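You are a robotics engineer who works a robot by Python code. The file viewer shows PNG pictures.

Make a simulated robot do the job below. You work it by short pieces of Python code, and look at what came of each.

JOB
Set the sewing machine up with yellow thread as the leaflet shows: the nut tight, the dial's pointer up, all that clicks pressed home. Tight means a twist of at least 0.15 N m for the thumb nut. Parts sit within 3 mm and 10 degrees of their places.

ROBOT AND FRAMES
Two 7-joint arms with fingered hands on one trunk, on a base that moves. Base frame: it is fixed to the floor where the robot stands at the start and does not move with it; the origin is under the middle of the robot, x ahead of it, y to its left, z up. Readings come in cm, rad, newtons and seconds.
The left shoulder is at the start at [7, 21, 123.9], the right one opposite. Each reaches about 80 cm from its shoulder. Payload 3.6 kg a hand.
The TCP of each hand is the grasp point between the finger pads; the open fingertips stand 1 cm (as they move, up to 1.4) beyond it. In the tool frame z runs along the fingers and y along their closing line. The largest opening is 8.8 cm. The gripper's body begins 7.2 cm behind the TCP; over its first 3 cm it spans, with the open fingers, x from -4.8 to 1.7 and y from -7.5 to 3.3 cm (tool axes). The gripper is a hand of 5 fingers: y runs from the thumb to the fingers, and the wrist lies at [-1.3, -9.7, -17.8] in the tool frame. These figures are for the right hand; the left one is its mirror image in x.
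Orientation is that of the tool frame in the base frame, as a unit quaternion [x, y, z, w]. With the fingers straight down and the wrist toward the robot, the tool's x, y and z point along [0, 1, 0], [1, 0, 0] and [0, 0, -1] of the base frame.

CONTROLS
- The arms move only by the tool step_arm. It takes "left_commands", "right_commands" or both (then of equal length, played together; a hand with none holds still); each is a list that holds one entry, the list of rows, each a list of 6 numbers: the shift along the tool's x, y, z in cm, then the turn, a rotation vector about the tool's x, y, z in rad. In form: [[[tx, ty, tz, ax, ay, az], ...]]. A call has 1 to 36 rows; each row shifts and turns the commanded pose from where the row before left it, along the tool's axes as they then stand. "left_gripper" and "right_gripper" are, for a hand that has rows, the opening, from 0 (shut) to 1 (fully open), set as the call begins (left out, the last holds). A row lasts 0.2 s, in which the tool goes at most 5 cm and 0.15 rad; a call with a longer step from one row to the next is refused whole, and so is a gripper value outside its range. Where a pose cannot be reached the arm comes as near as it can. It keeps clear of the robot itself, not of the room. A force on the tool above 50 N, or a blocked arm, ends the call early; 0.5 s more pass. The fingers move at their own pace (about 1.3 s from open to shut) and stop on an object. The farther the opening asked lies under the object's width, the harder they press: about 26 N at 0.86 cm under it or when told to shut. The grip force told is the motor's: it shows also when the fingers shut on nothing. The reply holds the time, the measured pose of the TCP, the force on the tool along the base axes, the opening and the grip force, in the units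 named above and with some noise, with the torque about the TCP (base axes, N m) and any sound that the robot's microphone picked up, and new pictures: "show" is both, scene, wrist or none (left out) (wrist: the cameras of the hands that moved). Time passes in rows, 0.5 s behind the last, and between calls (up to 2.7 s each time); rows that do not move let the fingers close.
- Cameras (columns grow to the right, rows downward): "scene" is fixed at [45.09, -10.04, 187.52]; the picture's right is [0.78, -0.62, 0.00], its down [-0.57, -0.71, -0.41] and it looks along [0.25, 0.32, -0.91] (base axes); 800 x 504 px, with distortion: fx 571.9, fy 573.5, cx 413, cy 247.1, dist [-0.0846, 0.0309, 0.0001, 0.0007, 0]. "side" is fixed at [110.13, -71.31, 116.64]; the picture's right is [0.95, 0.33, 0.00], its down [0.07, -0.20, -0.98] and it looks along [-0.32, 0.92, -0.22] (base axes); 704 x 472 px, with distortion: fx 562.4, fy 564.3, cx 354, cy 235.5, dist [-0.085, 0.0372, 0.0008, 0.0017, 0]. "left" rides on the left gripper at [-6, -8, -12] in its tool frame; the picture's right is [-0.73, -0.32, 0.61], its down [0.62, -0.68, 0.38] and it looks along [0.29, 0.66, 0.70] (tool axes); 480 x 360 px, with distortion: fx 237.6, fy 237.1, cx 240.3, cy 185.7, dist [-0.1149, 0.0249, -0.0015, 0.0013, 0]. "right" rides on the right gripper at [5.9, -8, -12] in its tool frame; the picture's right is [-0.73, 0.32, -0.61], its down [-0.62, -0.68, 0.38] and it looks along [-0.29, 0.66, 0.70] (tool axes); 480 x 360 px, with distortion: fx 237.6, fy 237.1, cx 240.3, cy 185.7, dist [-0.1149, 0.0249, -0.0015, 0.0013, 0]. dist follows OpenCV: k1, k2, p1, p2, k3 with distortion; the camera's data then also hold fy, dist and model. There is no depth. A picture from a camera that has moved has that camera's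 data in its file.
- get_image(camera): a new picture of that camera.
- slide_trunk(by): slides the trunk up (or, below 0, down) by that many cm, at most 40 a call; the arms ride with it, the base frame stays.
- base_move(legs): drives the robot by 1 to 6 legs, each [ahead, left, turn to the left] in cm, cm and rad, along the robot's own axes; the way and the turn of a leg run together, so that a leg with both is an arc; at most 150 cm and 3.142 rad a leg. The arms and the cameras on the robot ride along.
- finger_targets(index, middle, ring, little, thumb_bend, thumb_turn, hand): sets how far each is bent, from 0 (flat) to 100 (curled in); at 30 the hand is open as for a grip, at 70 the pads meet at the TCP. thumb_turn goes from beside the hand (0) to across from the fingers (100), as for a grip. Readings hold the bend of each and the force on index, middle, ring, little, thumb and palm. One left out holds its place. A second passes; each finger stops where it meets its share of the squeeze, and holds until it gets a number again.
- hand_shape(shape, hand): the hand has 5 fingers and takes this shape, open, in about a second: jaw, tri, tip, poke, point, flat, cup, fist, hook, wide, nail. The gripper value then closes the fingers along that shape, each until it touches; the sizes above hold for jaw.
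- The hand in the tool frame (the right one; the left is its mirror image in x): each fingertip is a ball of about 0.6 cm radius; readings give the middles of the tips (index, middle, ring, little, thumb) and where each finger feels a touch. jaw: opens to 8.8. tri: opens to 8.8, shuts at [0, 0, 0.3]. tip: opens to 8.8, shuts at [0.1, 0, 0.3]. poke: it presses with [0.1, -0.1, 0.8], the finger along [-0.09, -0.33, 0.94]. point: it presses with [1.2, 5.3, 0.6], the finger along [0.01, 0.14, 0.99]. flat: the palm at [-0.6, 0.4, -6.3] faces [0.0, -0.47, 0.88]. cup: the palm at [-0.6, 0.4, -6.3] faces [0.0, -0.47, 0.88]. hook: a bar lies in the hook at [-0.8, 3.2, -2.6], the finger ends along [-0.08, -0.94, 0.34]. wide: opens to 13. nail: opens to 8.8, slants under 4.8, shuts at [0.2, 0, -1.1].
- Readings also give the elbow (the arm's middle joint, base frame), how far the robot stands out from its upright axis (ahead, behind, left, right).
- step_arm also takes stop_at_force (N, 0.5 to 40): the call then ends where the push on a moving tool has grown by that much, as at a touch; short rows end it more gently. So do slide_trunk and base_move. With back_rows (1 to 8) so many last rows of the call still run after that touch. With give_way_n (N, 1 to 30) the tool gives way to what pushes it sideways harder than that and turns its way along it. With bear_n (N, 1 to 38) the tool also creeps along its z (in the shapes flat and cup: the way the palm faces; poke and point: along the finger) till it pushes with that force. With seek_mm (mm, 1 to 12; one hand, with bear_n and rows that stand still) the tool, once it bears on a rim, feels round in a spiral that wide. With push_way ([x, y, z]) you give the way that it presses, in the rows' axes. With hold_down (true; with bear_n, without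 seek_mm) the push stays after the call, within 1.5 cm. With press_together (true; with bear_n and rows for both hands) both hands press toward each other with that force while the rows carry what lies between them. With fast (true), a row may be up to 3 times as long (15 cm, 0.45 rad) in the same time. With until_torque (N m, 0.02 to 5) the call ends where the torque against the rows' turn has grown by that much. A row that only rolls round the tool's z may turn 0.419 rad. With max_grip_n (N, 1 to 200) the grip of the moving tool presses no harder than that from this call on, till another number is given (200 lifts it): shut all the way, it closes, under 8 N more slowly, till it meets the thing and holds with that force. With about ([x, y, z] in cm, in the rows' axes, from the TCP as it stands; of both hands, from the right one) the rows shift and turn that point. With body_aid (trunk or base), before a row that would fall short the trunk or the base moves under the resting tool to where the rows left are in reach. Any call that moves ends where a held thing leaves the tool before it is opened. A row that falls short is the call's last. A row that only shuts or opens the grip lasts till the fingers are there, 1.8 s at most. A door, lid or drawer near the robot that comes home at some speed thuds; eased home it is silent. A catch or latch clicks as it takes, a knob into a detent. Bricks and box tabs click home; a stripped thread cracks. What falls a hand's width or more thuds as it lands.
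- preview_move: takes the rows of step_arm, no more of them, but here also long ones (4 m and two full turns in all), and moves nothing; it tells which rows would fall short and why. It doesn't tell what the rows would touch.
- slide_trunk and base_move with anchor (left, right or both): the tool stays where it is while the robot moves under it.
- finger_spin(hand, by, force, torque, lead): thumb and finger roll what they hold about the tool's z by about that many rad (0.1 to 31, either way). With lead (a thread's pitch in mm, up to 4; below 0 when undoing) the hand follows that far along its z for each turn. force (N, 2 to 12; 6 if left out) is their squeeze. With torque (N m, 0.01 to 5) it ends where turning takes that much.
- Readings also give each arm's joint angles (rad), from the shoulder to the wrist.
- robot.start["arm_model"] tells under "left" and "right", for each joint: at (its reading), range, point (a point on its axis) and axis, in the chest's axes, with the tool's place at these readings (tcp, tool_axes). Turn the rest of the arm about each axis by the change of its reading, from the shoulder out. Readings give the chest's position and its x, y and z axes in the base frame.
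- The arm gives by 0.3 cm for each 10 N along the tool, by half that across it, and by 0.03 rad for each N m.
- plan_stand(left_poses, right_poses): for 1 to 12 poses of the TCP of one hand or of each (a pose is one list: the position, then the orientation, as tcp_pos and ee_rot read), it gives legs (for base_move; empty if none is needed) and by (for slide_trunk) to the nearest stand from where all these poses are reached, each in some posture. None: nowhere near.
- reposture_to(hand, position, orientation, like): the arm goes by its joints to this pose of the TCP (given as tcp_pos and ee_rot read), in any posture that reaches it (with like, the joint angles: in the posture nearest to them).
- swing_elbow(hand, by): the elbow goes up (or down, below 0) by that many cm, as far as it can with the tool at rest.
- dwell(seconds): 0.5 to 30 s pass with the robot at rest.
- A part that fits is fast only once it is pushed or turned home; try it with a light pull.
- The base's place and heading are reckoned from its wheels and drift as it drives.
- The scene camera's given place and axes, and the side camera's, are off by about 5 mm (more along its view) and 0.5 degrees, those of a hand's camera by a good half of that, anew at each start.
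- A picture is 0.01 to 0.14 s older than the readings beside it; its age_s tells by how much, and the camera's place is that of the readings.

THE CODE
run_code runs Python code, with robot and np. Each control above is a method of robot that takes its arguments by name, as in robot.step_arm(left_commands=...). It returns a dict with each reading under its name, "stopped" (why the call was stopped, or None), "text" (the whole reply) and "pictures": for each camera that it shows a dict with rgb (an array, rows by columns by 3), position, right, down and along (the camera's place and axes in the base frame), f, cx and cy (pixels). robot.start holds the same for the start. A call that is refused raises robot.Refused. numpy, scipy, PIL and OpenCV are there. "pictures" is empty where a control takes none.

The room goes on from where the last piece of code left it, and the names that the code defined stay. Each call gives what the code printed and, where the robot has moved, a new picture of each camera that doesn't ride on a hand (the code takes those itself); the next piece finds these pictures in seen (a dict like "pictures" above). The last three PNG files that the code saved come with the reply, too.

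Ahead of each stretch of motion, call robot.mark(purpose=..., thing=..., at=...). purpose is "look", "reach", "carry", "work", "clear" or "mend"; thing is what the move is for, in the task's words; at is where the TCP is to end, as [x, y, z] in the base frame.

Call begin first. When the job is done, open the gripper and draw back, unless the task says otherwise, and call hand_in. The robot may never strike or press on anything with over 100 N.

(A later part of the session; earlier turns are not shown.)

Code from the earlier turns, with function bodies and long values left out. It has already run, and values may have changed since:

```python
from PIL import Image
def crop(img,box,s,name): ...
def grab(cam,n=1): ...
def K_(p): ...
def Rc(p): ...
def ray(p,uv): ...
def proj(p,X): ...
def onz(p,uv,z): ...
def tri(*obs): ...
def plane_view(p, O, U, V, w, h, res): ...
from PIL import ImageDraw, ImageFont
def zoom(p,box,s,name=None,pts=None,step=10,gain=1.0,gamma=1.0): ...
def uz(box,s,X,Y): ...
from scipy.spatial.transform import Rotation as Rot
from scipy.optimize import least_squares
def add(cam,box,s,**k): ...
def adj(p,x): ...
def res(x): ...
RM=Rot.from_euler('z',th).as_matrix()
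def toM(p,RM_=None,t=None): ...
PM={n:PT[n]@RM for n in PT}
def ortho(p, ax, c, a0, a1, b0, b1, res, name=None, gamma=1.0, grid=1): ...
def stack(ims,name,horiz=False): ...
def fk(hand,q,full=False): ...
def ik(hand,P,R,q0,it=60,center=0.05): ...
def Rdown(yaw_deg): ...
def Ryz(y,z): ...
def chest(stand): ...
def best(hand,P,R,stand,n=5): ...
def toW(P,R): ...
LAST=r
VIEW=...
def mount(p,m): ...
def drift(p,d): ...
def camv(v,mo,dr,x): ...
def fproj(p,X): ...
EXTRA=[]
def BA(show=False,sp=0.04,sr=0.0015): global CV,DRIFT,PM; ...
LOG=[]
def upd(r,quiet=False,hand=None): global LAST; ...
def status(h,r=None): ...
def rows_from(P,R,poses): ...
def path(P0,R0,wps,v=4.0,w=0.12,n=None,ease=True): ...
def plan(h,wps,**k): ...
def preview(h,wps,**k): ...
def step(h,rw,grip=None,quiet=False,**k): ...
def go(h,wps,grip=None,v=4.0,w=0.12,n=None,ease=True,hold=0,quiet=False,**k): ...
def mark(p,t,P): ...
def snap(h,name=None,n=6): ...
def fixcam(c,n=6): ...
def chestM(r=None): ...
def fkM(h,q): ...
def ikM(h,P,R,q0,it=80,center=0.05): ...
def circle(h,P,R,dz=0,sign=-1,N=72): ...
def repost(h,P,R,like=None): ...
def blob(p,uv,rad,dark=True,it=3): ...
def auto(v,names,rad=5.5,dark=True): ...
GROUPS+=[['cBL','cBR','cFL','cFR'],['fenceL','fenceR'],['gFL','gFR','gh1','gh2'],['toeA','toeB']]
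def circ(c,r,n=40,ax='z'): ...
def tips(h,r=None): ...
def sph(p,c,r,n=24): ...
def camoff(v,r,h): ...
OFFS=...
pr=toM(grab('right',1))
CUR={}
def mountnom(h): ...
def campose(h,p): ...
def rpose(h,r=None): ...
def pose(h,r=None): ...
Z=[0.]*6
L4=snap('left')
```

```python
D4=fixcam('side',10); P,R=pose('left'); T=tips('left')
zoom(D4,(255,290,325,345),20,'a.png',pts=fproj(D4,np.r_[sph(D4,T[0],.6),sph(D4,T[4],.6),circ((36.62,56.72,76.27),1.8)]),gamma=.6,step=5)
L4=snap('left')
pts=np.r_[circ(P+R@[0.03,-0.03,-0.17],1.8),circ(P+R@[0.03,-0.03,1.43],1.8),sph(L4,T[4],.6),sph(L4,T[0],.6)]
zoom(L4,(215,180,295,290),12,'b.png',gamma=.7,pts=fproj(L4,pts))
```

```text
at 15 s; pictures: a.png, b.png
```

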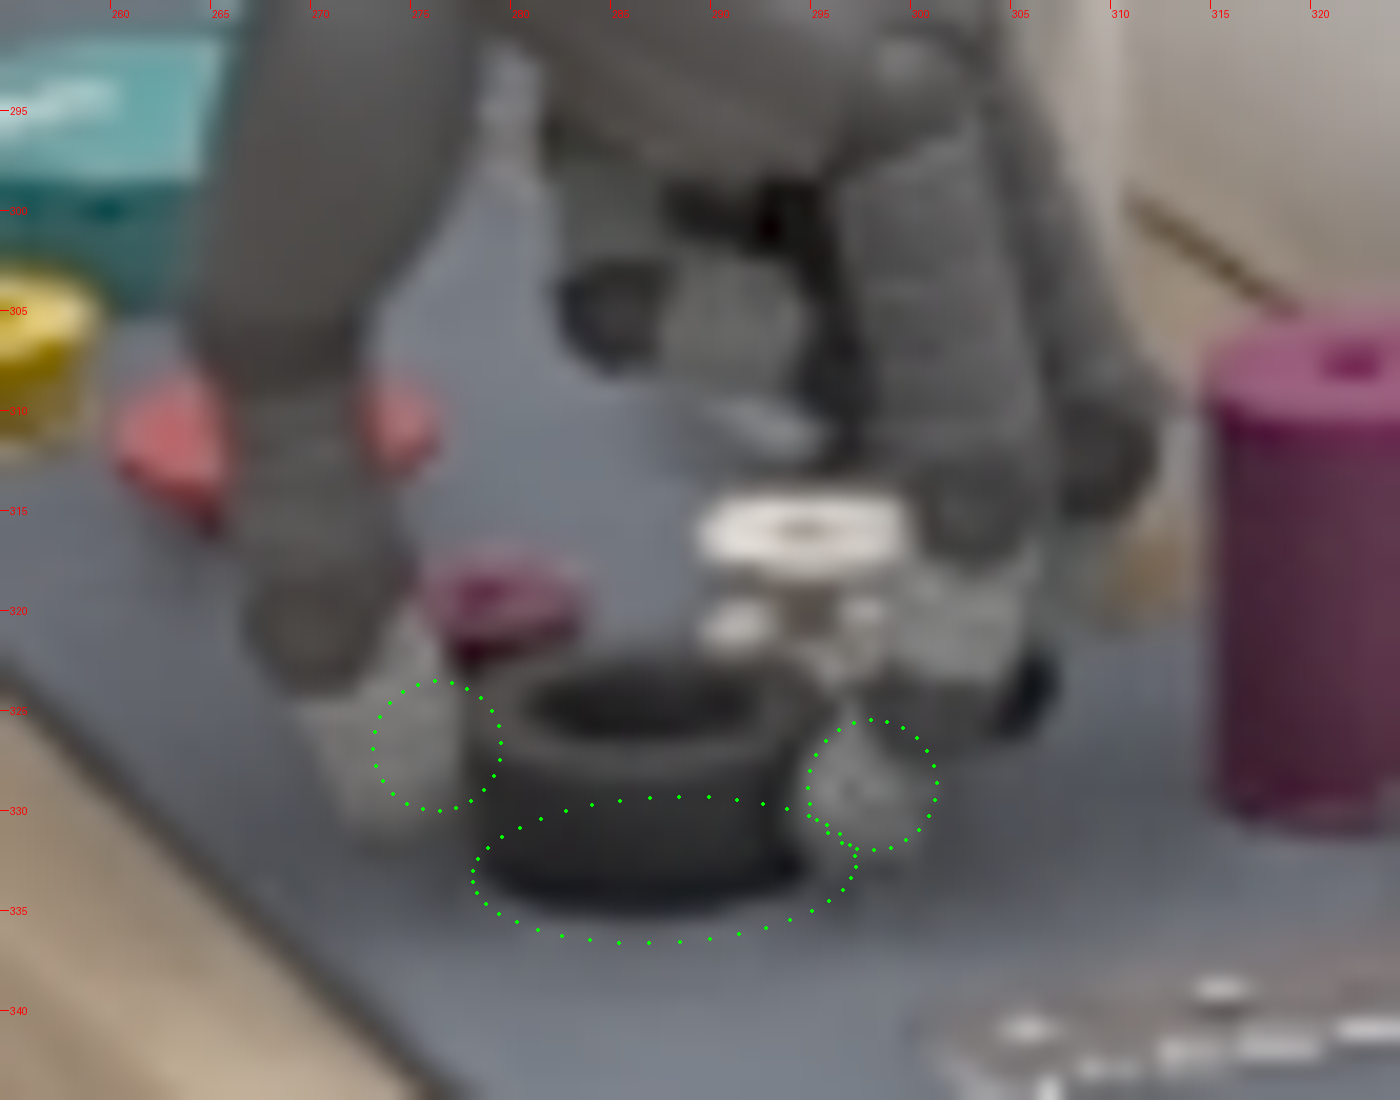

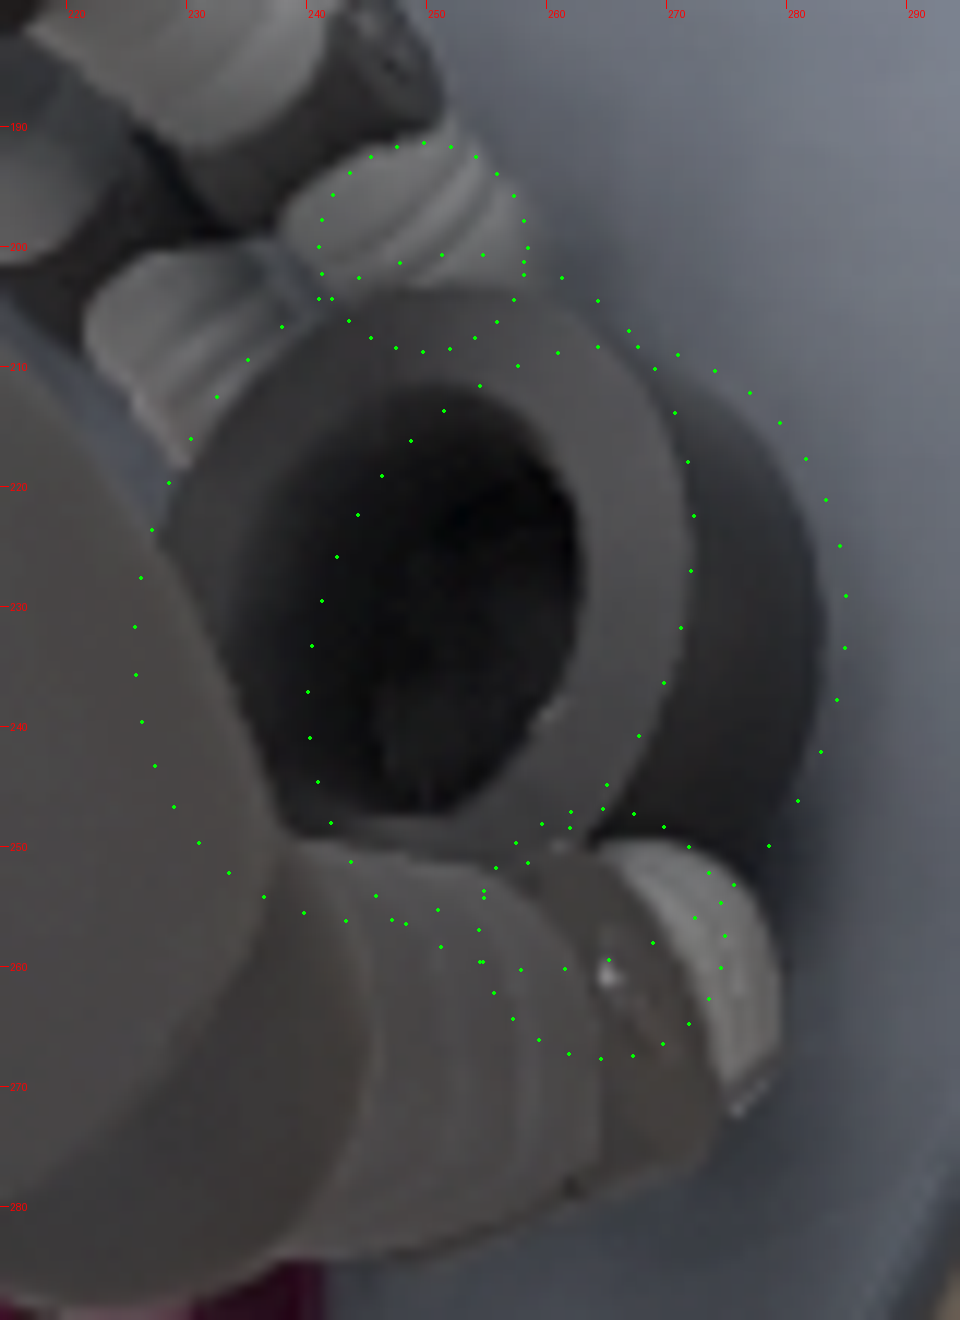

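```python
def toolview(p,h,x0,y0,y1,z0,z1,res,gamma=.6,plane='yz'):
    P,R=pose(h)
    if plane=='yz': O=P+R@[x0,y0,z0]; U=R[:,1]
    else: O=P+R@[y0,x0,z0]; U=R[:,0]
    a=plane_view(p,O,U,R[:,2],y1-y0,z1-z0,res)
    im=Image.fromarray((255*(a/255.)**gamma).astype(np.uint8)); d=ImageDraw.Draw(im)
    for y in range(int(y0),int(y1)+1):
        d.text(((y-y0)*res+2,2),str(y),fill=(255,0,0))
        for z in range(int(z0),int(z1)+1):
            X=(y-y0)*res; Y=(z-z0)*res; d.ellipse([X-1,Y-1,X+1,Y+1],fill=(255,0,0))
    for z in range(int(z0),int(z1)+1): d.text((2,(z-z0)*res),str(z),fill=(255,0,0))
    return im
toolview(D4,'left',0,-16,8,-22,3,45).save('a.png'); print((D4['position']-P)@R)
```

```text
[-99.35  10.49 -38.99]
at 15 s; pictures: a.png
```

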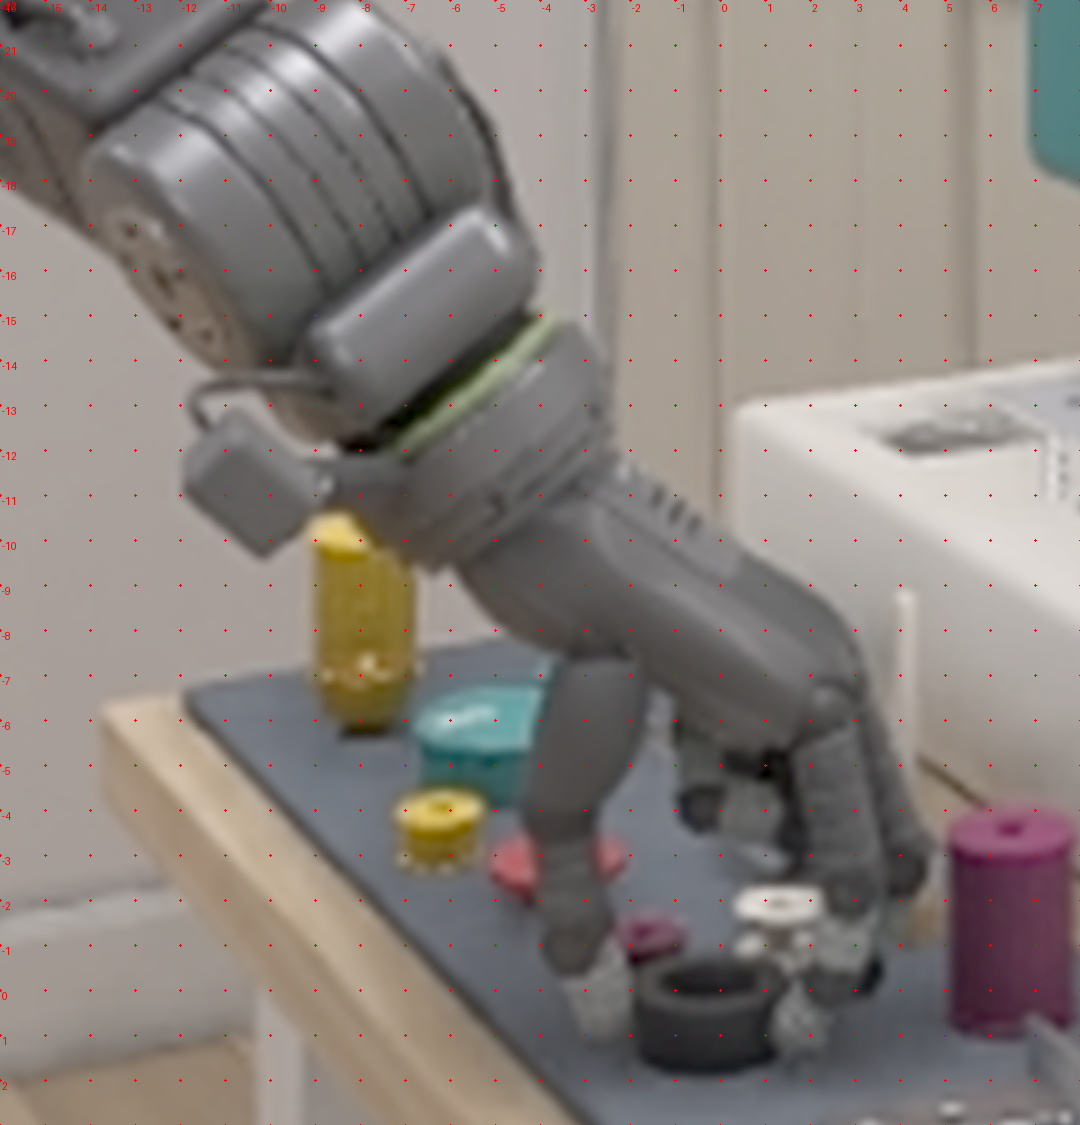

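```python
WELL=np.mean([PM[k] for k in('wFL','wFR','wBL','wBR')],0); print(WELL)
mark('carry','bobbin case',(WELL[0],WELL[1],83.8))
wps=[((36.3,56.6,81.5),Rdown(64)),((26,59.5,87.5),Rdown(85)),((15,67.5,87),Rdown(108)),((WELL[0],WELL[1]-0.6,85.3),Rdown(112))]
preview('left',wps,v=3.2)
go('left',wps,v=3.2)
L5=snap('left','L5')
zoom(L5,(0,0,480,360),3,'a.png',pts=fproj(L5,np.array(list(PM.values()))),step=20,gamma=.8)
D5=fixcam('side'); zoom(D5,(260,180,380,290),10,'b.png',gamma=.7)
```

```text
[13.62 73.13 82.65]
14 rows: every row is in reach
left fingertips at the last pose, as now bent (base frame): [[59.6, 47.0, 85.3], [58.2, 47.5, 85.3], [56.1, 45.5, 90.8], [55.2, 45.7, 91.3], [57.6, 43.3, 85.4]]
left P [13.55 72.63 85.54] y [-0.374, 0.927, -0.0] z [-0.0, -0.0, -1.0] F [ 0.52  0.32 -0.1 ] M [-0.03  0.03  0.  ] w 2.89 grip 8.0 ff [3.1, 4.1, 0.1, 0.0, 7.1, 0.1] q [0.48, 0.54, -0.95, 1.58, 0.08, -1.26, 1.3]
  t=18.0 stopped: None ["left joints allow a turn about the tool's z of: [1.222, -0.175]"]
at 18 s; pictures: scene, side, a.png, b.png
```

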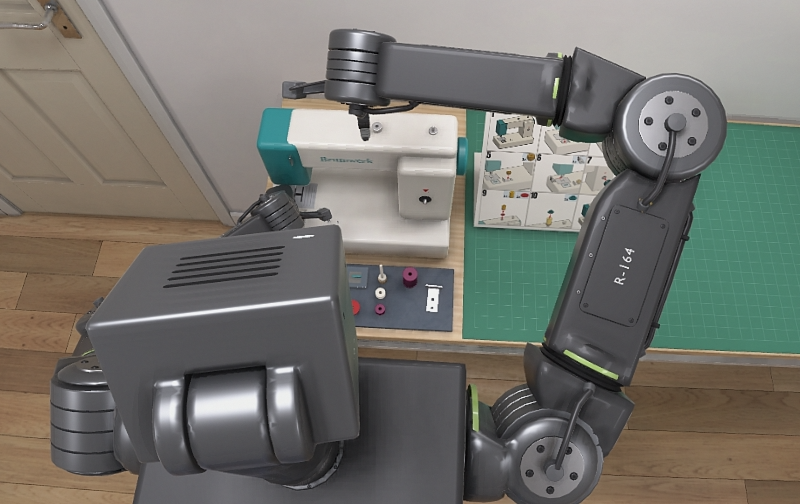

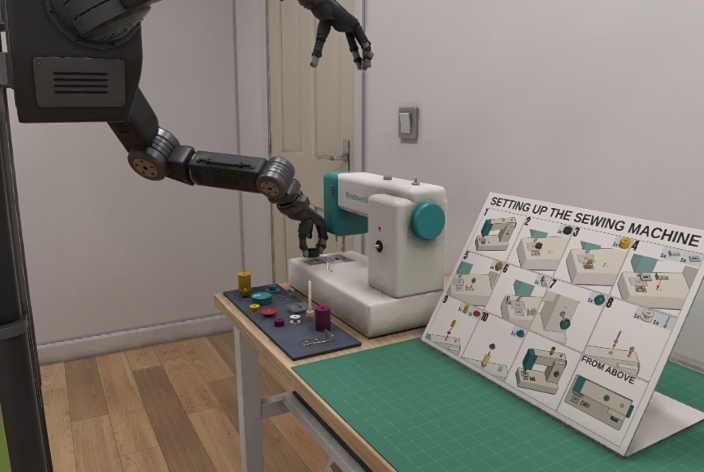

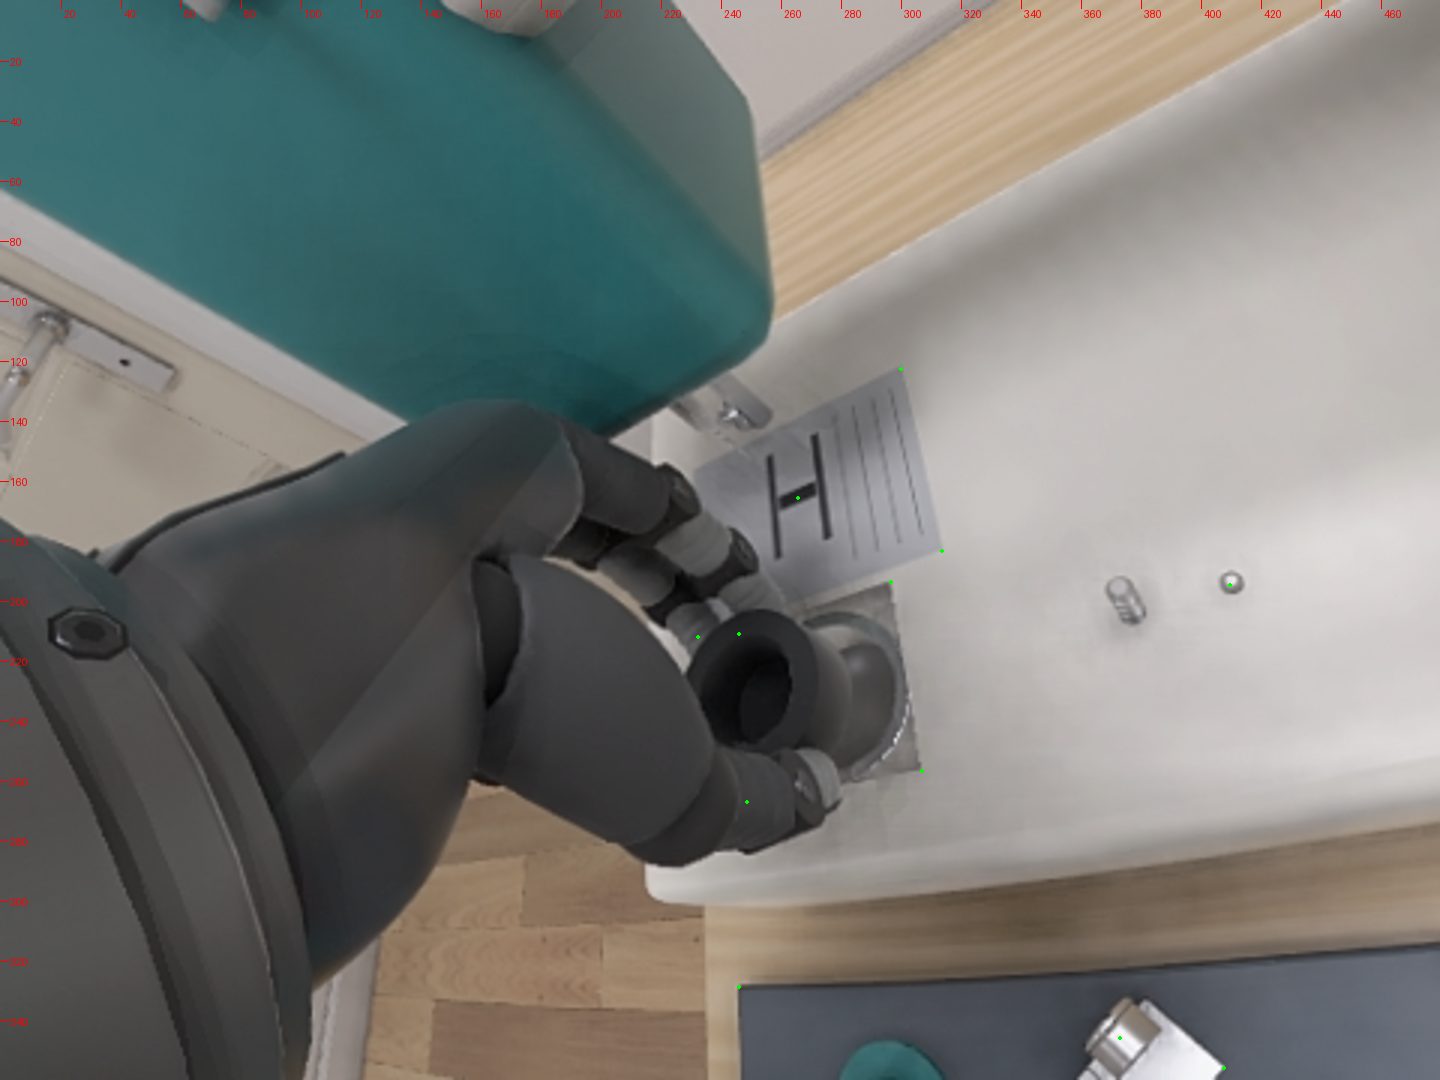

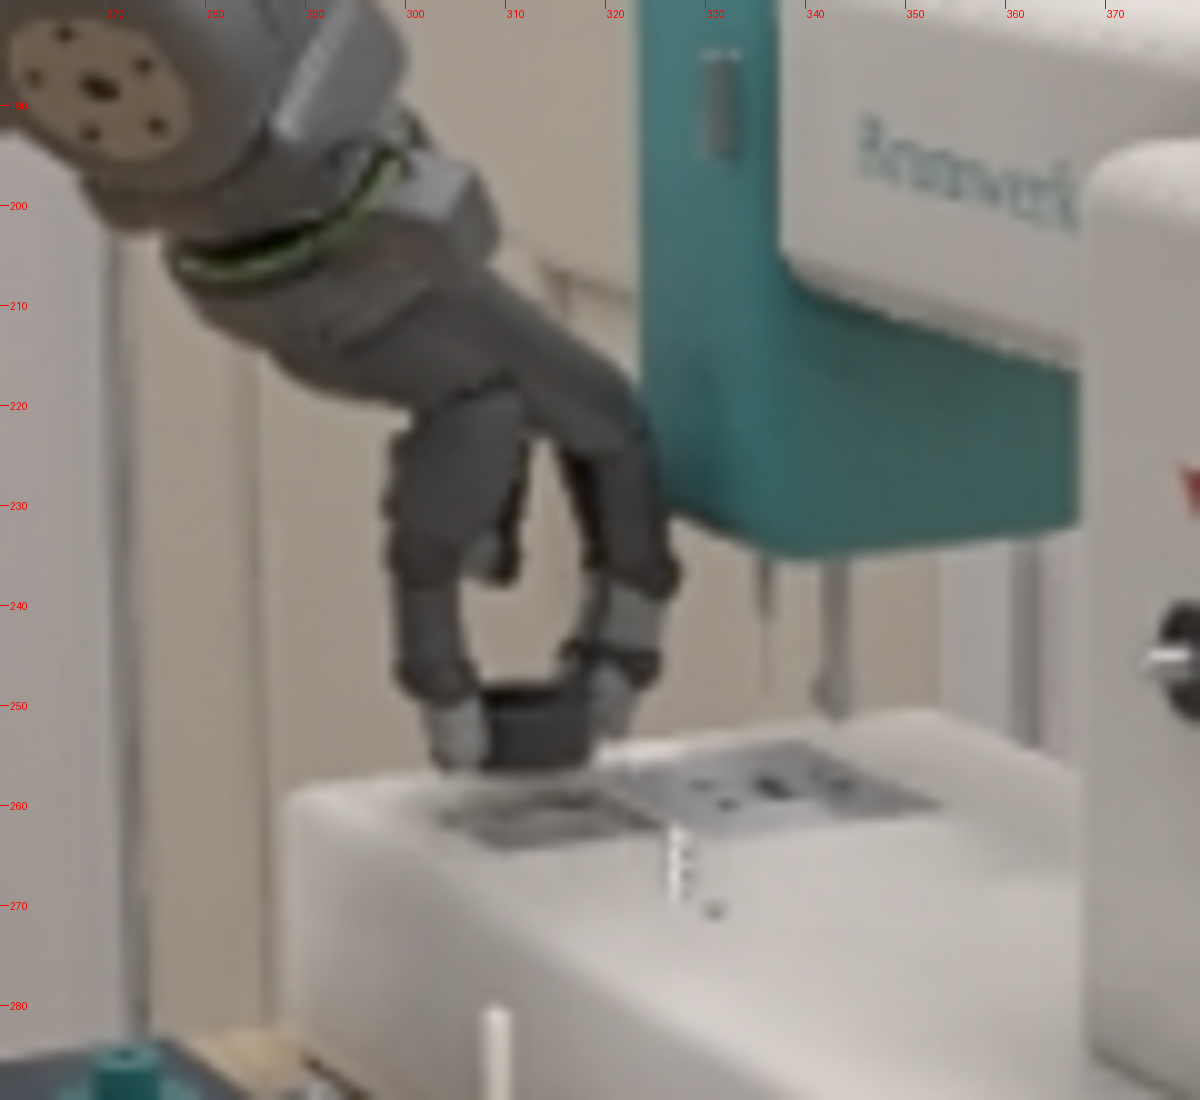

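```python
P,R=pose('left')
zoom(L5,(220,110,330,275),8,'a.png',gamma=.7)
zoom(L5,(355,175,425,225),16,'b.png',step=5)
stack([ortho(L5,'z',P[2]+0.15,10.5,16.5,69.7,75.7,110,grid=.5,gamma=.55),ortho(L5,'z',82.35,11,17,70.2,76.2,110,grid=.5,gamma=.8)],'c.png',True)
```

```text
at 18 s; pictures: a.png, b.png, c.png
```

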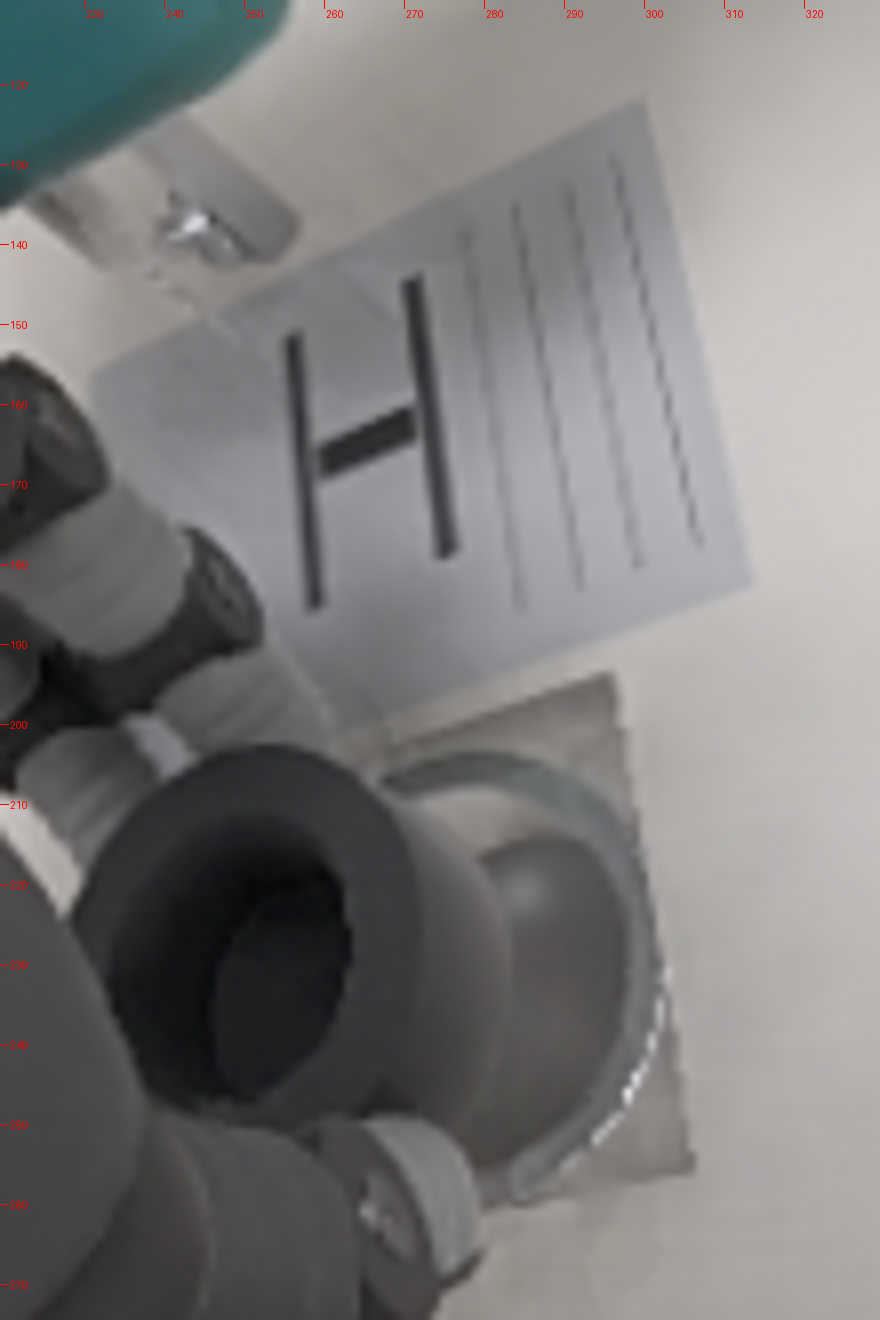

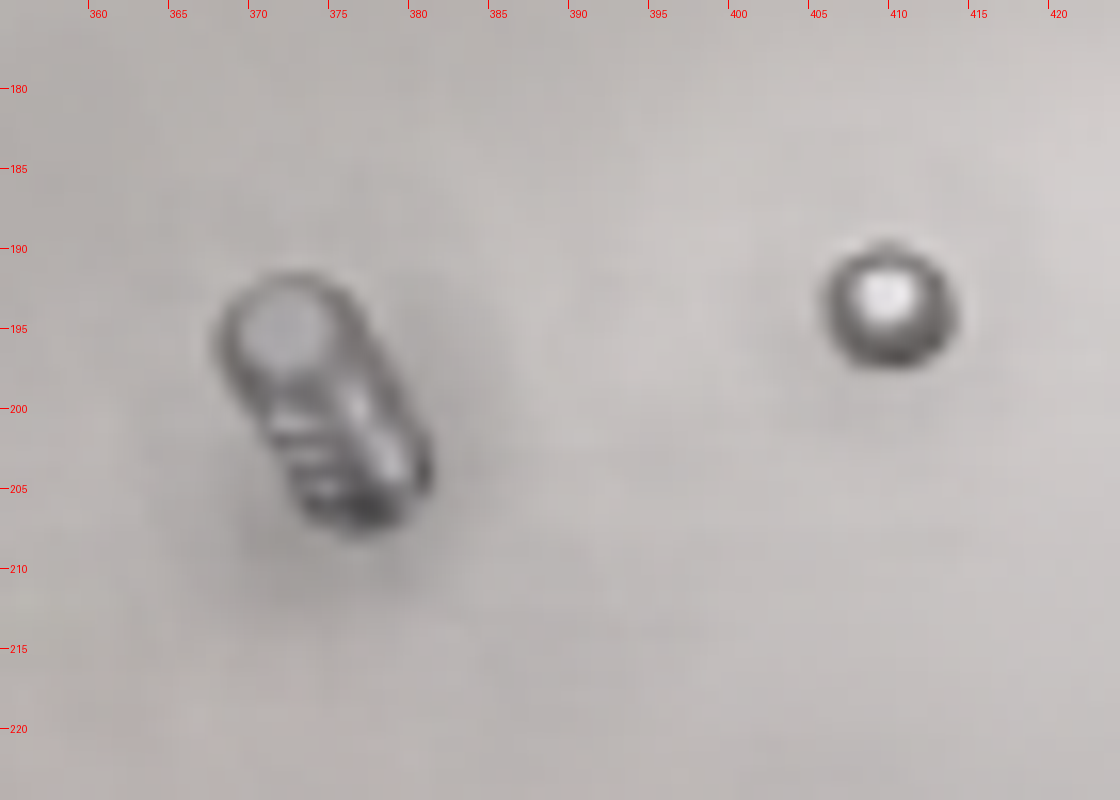

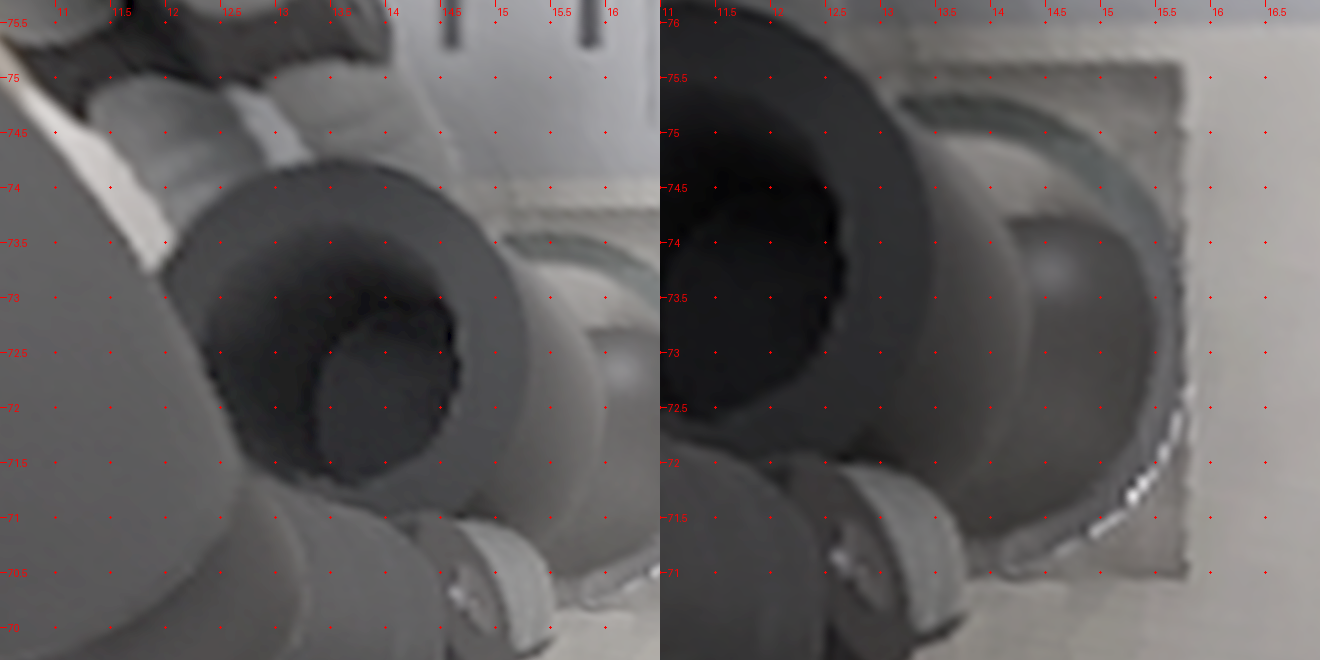

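```python
add('L5',(220,110),8,H=(367,443),npBR=(641,97),npFR=(756,586),wBR=(613,670),wFR=(697,1171))
add('L5',(355,175),16,lpin=(890,312),studtop=(285,330),studbase=(362,470))
add('L5',(0,0),3,matBL=(739,986),heelB=(1224,1067))
add('L1',(365,120),8,studtop=(611,181),studbase=(612,210))
add('R1',(0,155),10,studtop=(727,695),studbase=(716,720))
add('D',(280,165),9,studtop=(428,876))
GROUPS[1].append('studbase'); EXTRA.append(lambda X,m:(X['studtop']-X['studbase'])[:2]/0.02)
P,R=pose('left')
def down(h,xy,z0,z1,R,st=0.15,pre=2):
    P,R0=pose(h); ps=path(P,R0,[((xy[0],xy[1],z0),R)],n=pre,ease=False) if pre else []
    n=int(np.ceil((z0-z1)/st))
    ps+=[(np.array([xy[0],xy[1],z]),R) for z in np.linspace(z0,z1,n+1)[1:]]
    return rows_from(P,R0,ps)
step('left',down('left',(13.68,73.28),84.5,83.3,R,pre=3),stop_at_force=2.5); print(LAST.get('left_touch'),LAST['left_fingertips'])
L6=snap('left'); zoom(L6,(190,130,330,300),7,'a.png',gamma=.7)
BA(sp=0.07,sr=0.0025); print(PM['studtop'],PM['studbase'],PM['lpin'],np.mean([PM[k] for k in('wFL','wFR','wBL','wBR')],0))
```

```text
left P [13.78 73.33 83.77] y [-0.373, 0.928, 0.002] z [0.0, 0.003, -1.0] F [0.47 0.68 0.1 ] M [ 0.    0.   -0.04] w 2.88 grip 8.3 ff [3.4, 4.1, 0.0, 0.0, 7.6, 0.0] q [0.48, 0.5, -0.95, 1.5, 0.06, -1.2, 1.3]
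  t=20.7 stopped: stopped in row 11 (left hand): the force on the tool changed by as much as was asked; the commanded pose now lies on the row's line, as far along as the tool got ["left joints allow a turn about the tool's z of: [1.047, -0.349]", "stopped in row 11 (left hand): the force on the tool changed by as much as was asked; the commanded pose now lies on the row's line, as far along as the tool got"]
[[-0.64, 1.59, 0.23], [0.66, 1.67, 0.31], None, None, [-0.13, -1.83, 0.29]] [[-0.74, 1.84, 0.31], [0.74, 1.93, 0.33], [2.07, -0.43, -5.47], [3.08, -0.55, -5.87], [-0.09, -2.19, 0.3]]
cost 63.7 mountL [-0.23  0.16  0.31 -0.12  0.04  0.08] mountR [ 0.15  0.16  0.01 -0.01  0.19 -0.27] drift [-0.42 -0.37  0.01 -0.01  0.    0.42]
L5 [-0.01  0.01 -0.02 -0.02 -0.03  0.03] rms 0.12 []
[20.78 73.   84.22] [20.78 73.   82.7 ] [22.59 73.02 82.74] [13.61 73.15 82.7 ]
at 21 s; pictures: scene, side, a.png
```

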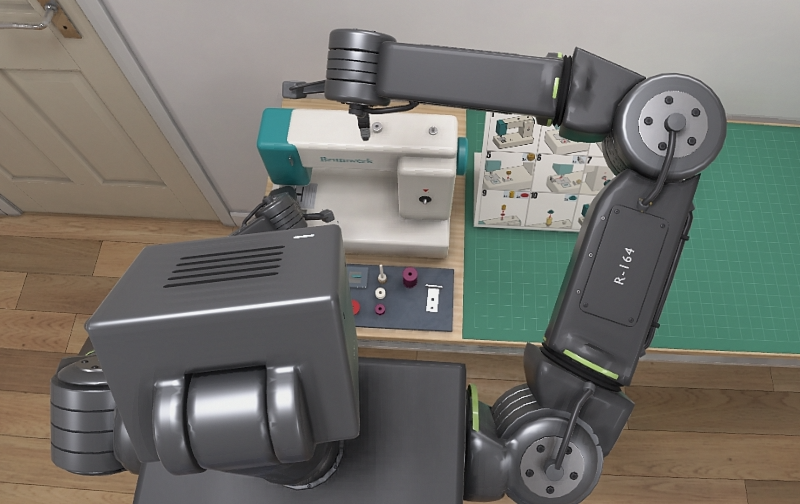

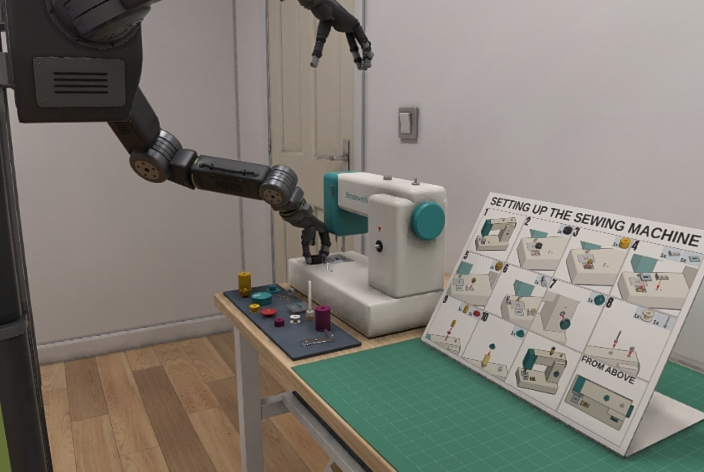

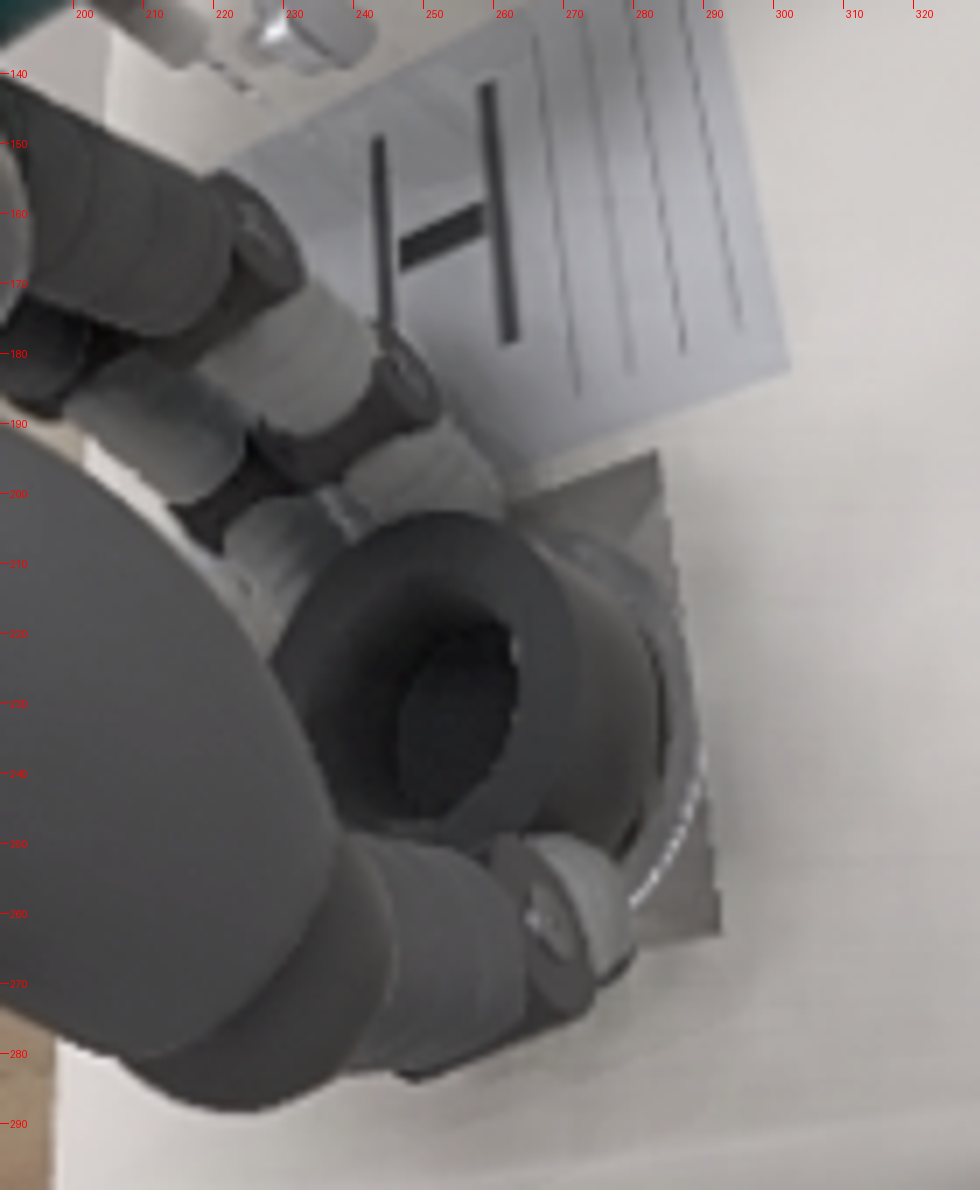

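```python
mark('carry','bobbin case',pose('left')[0])
P,R=pose('left')
go('left',[(P+[-0.08,-0.03,0.03],None)],n=1,grip=0.47,hold=1)
print(LAST['left_fingertips'])
L7=snap('left'); zoom(L7,(190,130,330,300),7,'a.png',gamma=.7)
zoom(fixcam('side'),(290,225,350,275),16,'b.png',gamma=.7)
```

```text
left P [13.75 73.3  83.8 ] y [-0.373, 0.928, 0.003] z [0.0, 0.003, -1.0] F [-0.37 -0.33 -0.2 ] M [-0.01 -0.01 -0.02] w 4.06 grip 0.0 ff [0.1, 0.1, 0.0, 0.1, 0.2, 0.0] q [0.48, 0.51, -0.95, 1.51, 0.06, -1.2, 1.3]
  t=22.5 stopped: None ["left joints allow a turn about the tool's z of: [1.047, -0.349]"]
[[-0.8, 2.58, 0.29], [0.79, 2.78, 0.29], [2.11, -0.59, -4.75], [3.01, -0.56, -5.21], [-0.06, -2.74, 0.25]]
at 23 s; pictures: scene, side, a.png, b.png
```

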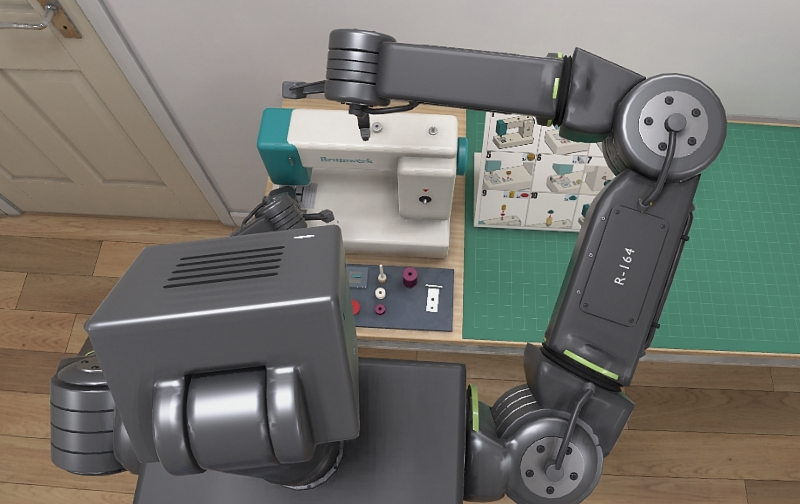

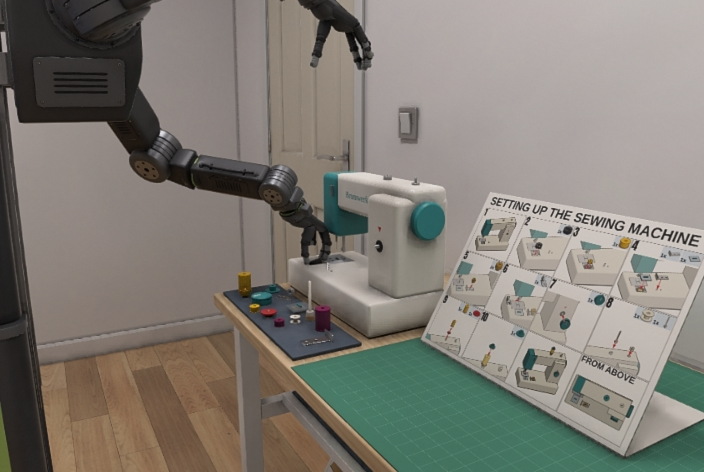

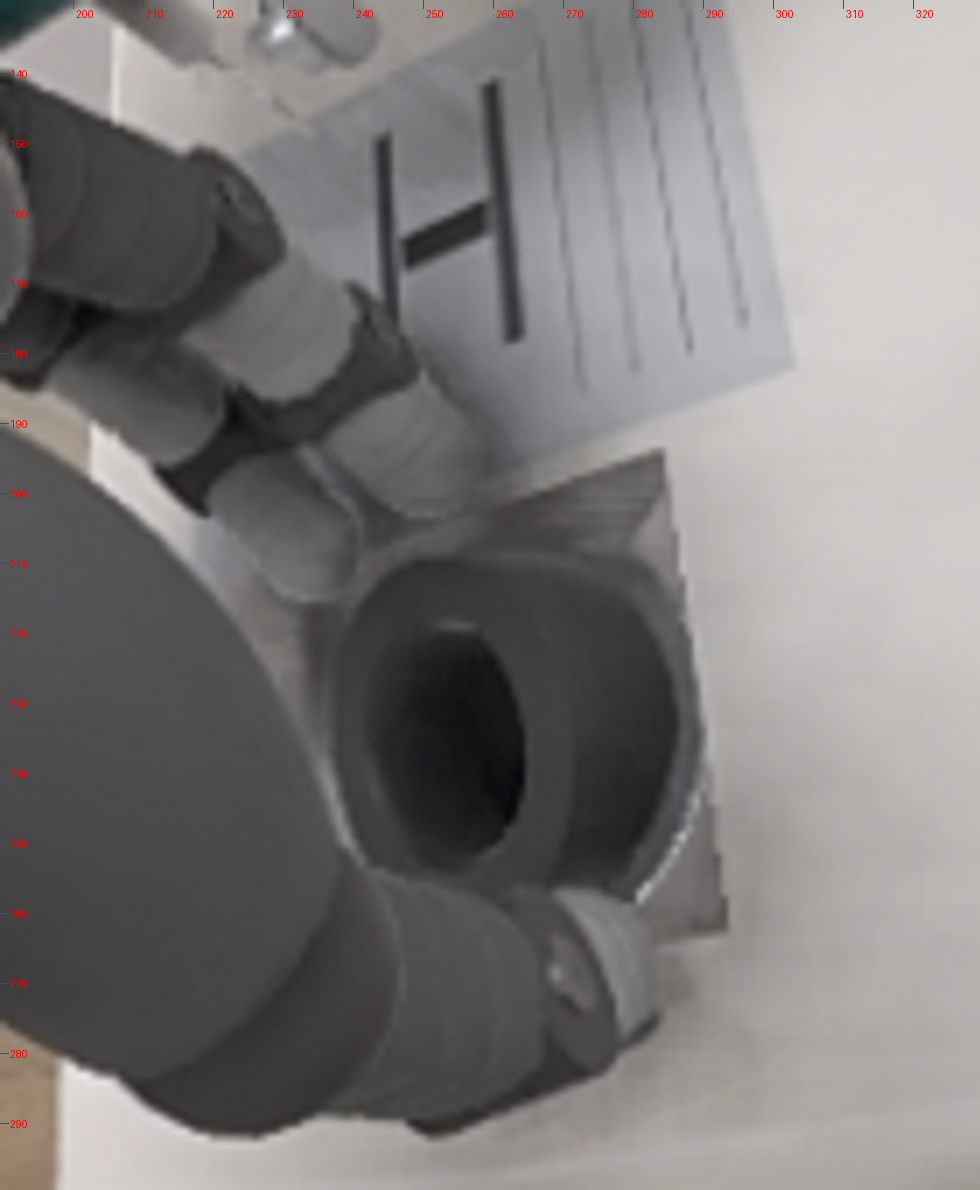

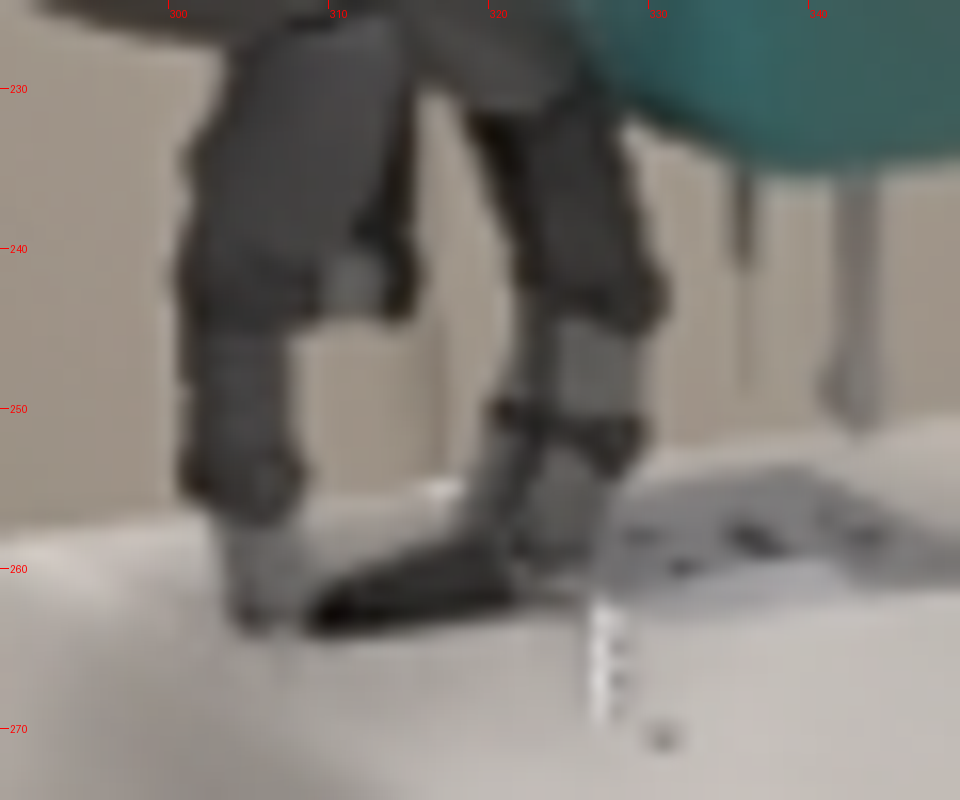

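```python
def ring3(c,n,r,N=60):
    n=np.array(n,float); n/=np.linalg.norm(n); a=np.cross(n,[0,1.,0] if abs(n[1])<.9 else [1.,0,0]); a/=np.linalg.norm(a); b=np.cross(n,a); t=np.linspace(0,2*np.pi,N,endpoint=False)
    return np.array(c)+r*(np.cos(t)[:,None]*a+np.sin(t)[:,None]*b)
def rdist(p,uv,c,n,r):
    d=ray(p,uv).reshape(-1,3); n=np.array(n)/np.linalg.norm(n); X=p['position']+d*(((c-p['position'])@n)/(d@n))[:,None]
    return np.linalg.norm(X-c,axis=1)-r
B=(190,130)
outer=[uz(B,7,*a) for a in [(335,730),(341,660),(370,595),(430,557),(572,760),(566,690),(540,620),(565,830),(348,810)]]
inner=[uz(B,7,*a) for a in [(367,720),(380,655),(445,622),(495,660),(526,770),(515,820),(465,858),(400,820)]]
def f(x):
    c=x[:3]; n=np.r_[x[3:5],1]
    return np.r_[rdist(L7,outer,c,n,1.8),rdist(L7,inner,c,n,1.2)]
s=least_squares(f,[13.5,73,82.8,-.3,-.2]); print(s.x,np.abs(s.fun).max())
c=s.x[:3]; n=np.r_[s.x[3:5],1]; n/=np.linalg.norm(n)
pts=np.r_[ring3(c,n,1.8),ring3(c,n,1.2),ring3(c-1.5*n,n,1.8)]
R7=snap('right'); D7=fixcam('side')
u=fproj(R7,c).astype(int)
stack([zoom(L7,(220,190,310,280),8,pts=fproj(L7,pts),gamma=.6),zoom(R7,(max(0,u[0]-30),u[1]-30,u[0]+30,u[1]+30),12,pts=fproj(R7,pts[:60]),gamma=.7)],'a.png',True)
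zoom(D7,(290,235,350,275),16,'b.png',gamma=.7,pts=fproj(D7,pts[:60]))
o=ring3(c,n,1.5); print('high',o[o[:,2].argmax()],'low',o[o[:,2].argmin()], tips('left'))
```

```text
[12.95 73.37 82.29 -0.32 -0.29] 0.07060165359098902
high [13.93 74.34 82.88] low [11.97 72.41 81.69] [[13.53 75.99 83.52]
 [11.98 75.59 83.52]
 [12.01 71.95 88.54]
 [11.17 71.64 89.  ]
 [14.83 70.78 83.54]]
at 23 s; pictures: a.png, b.png
```

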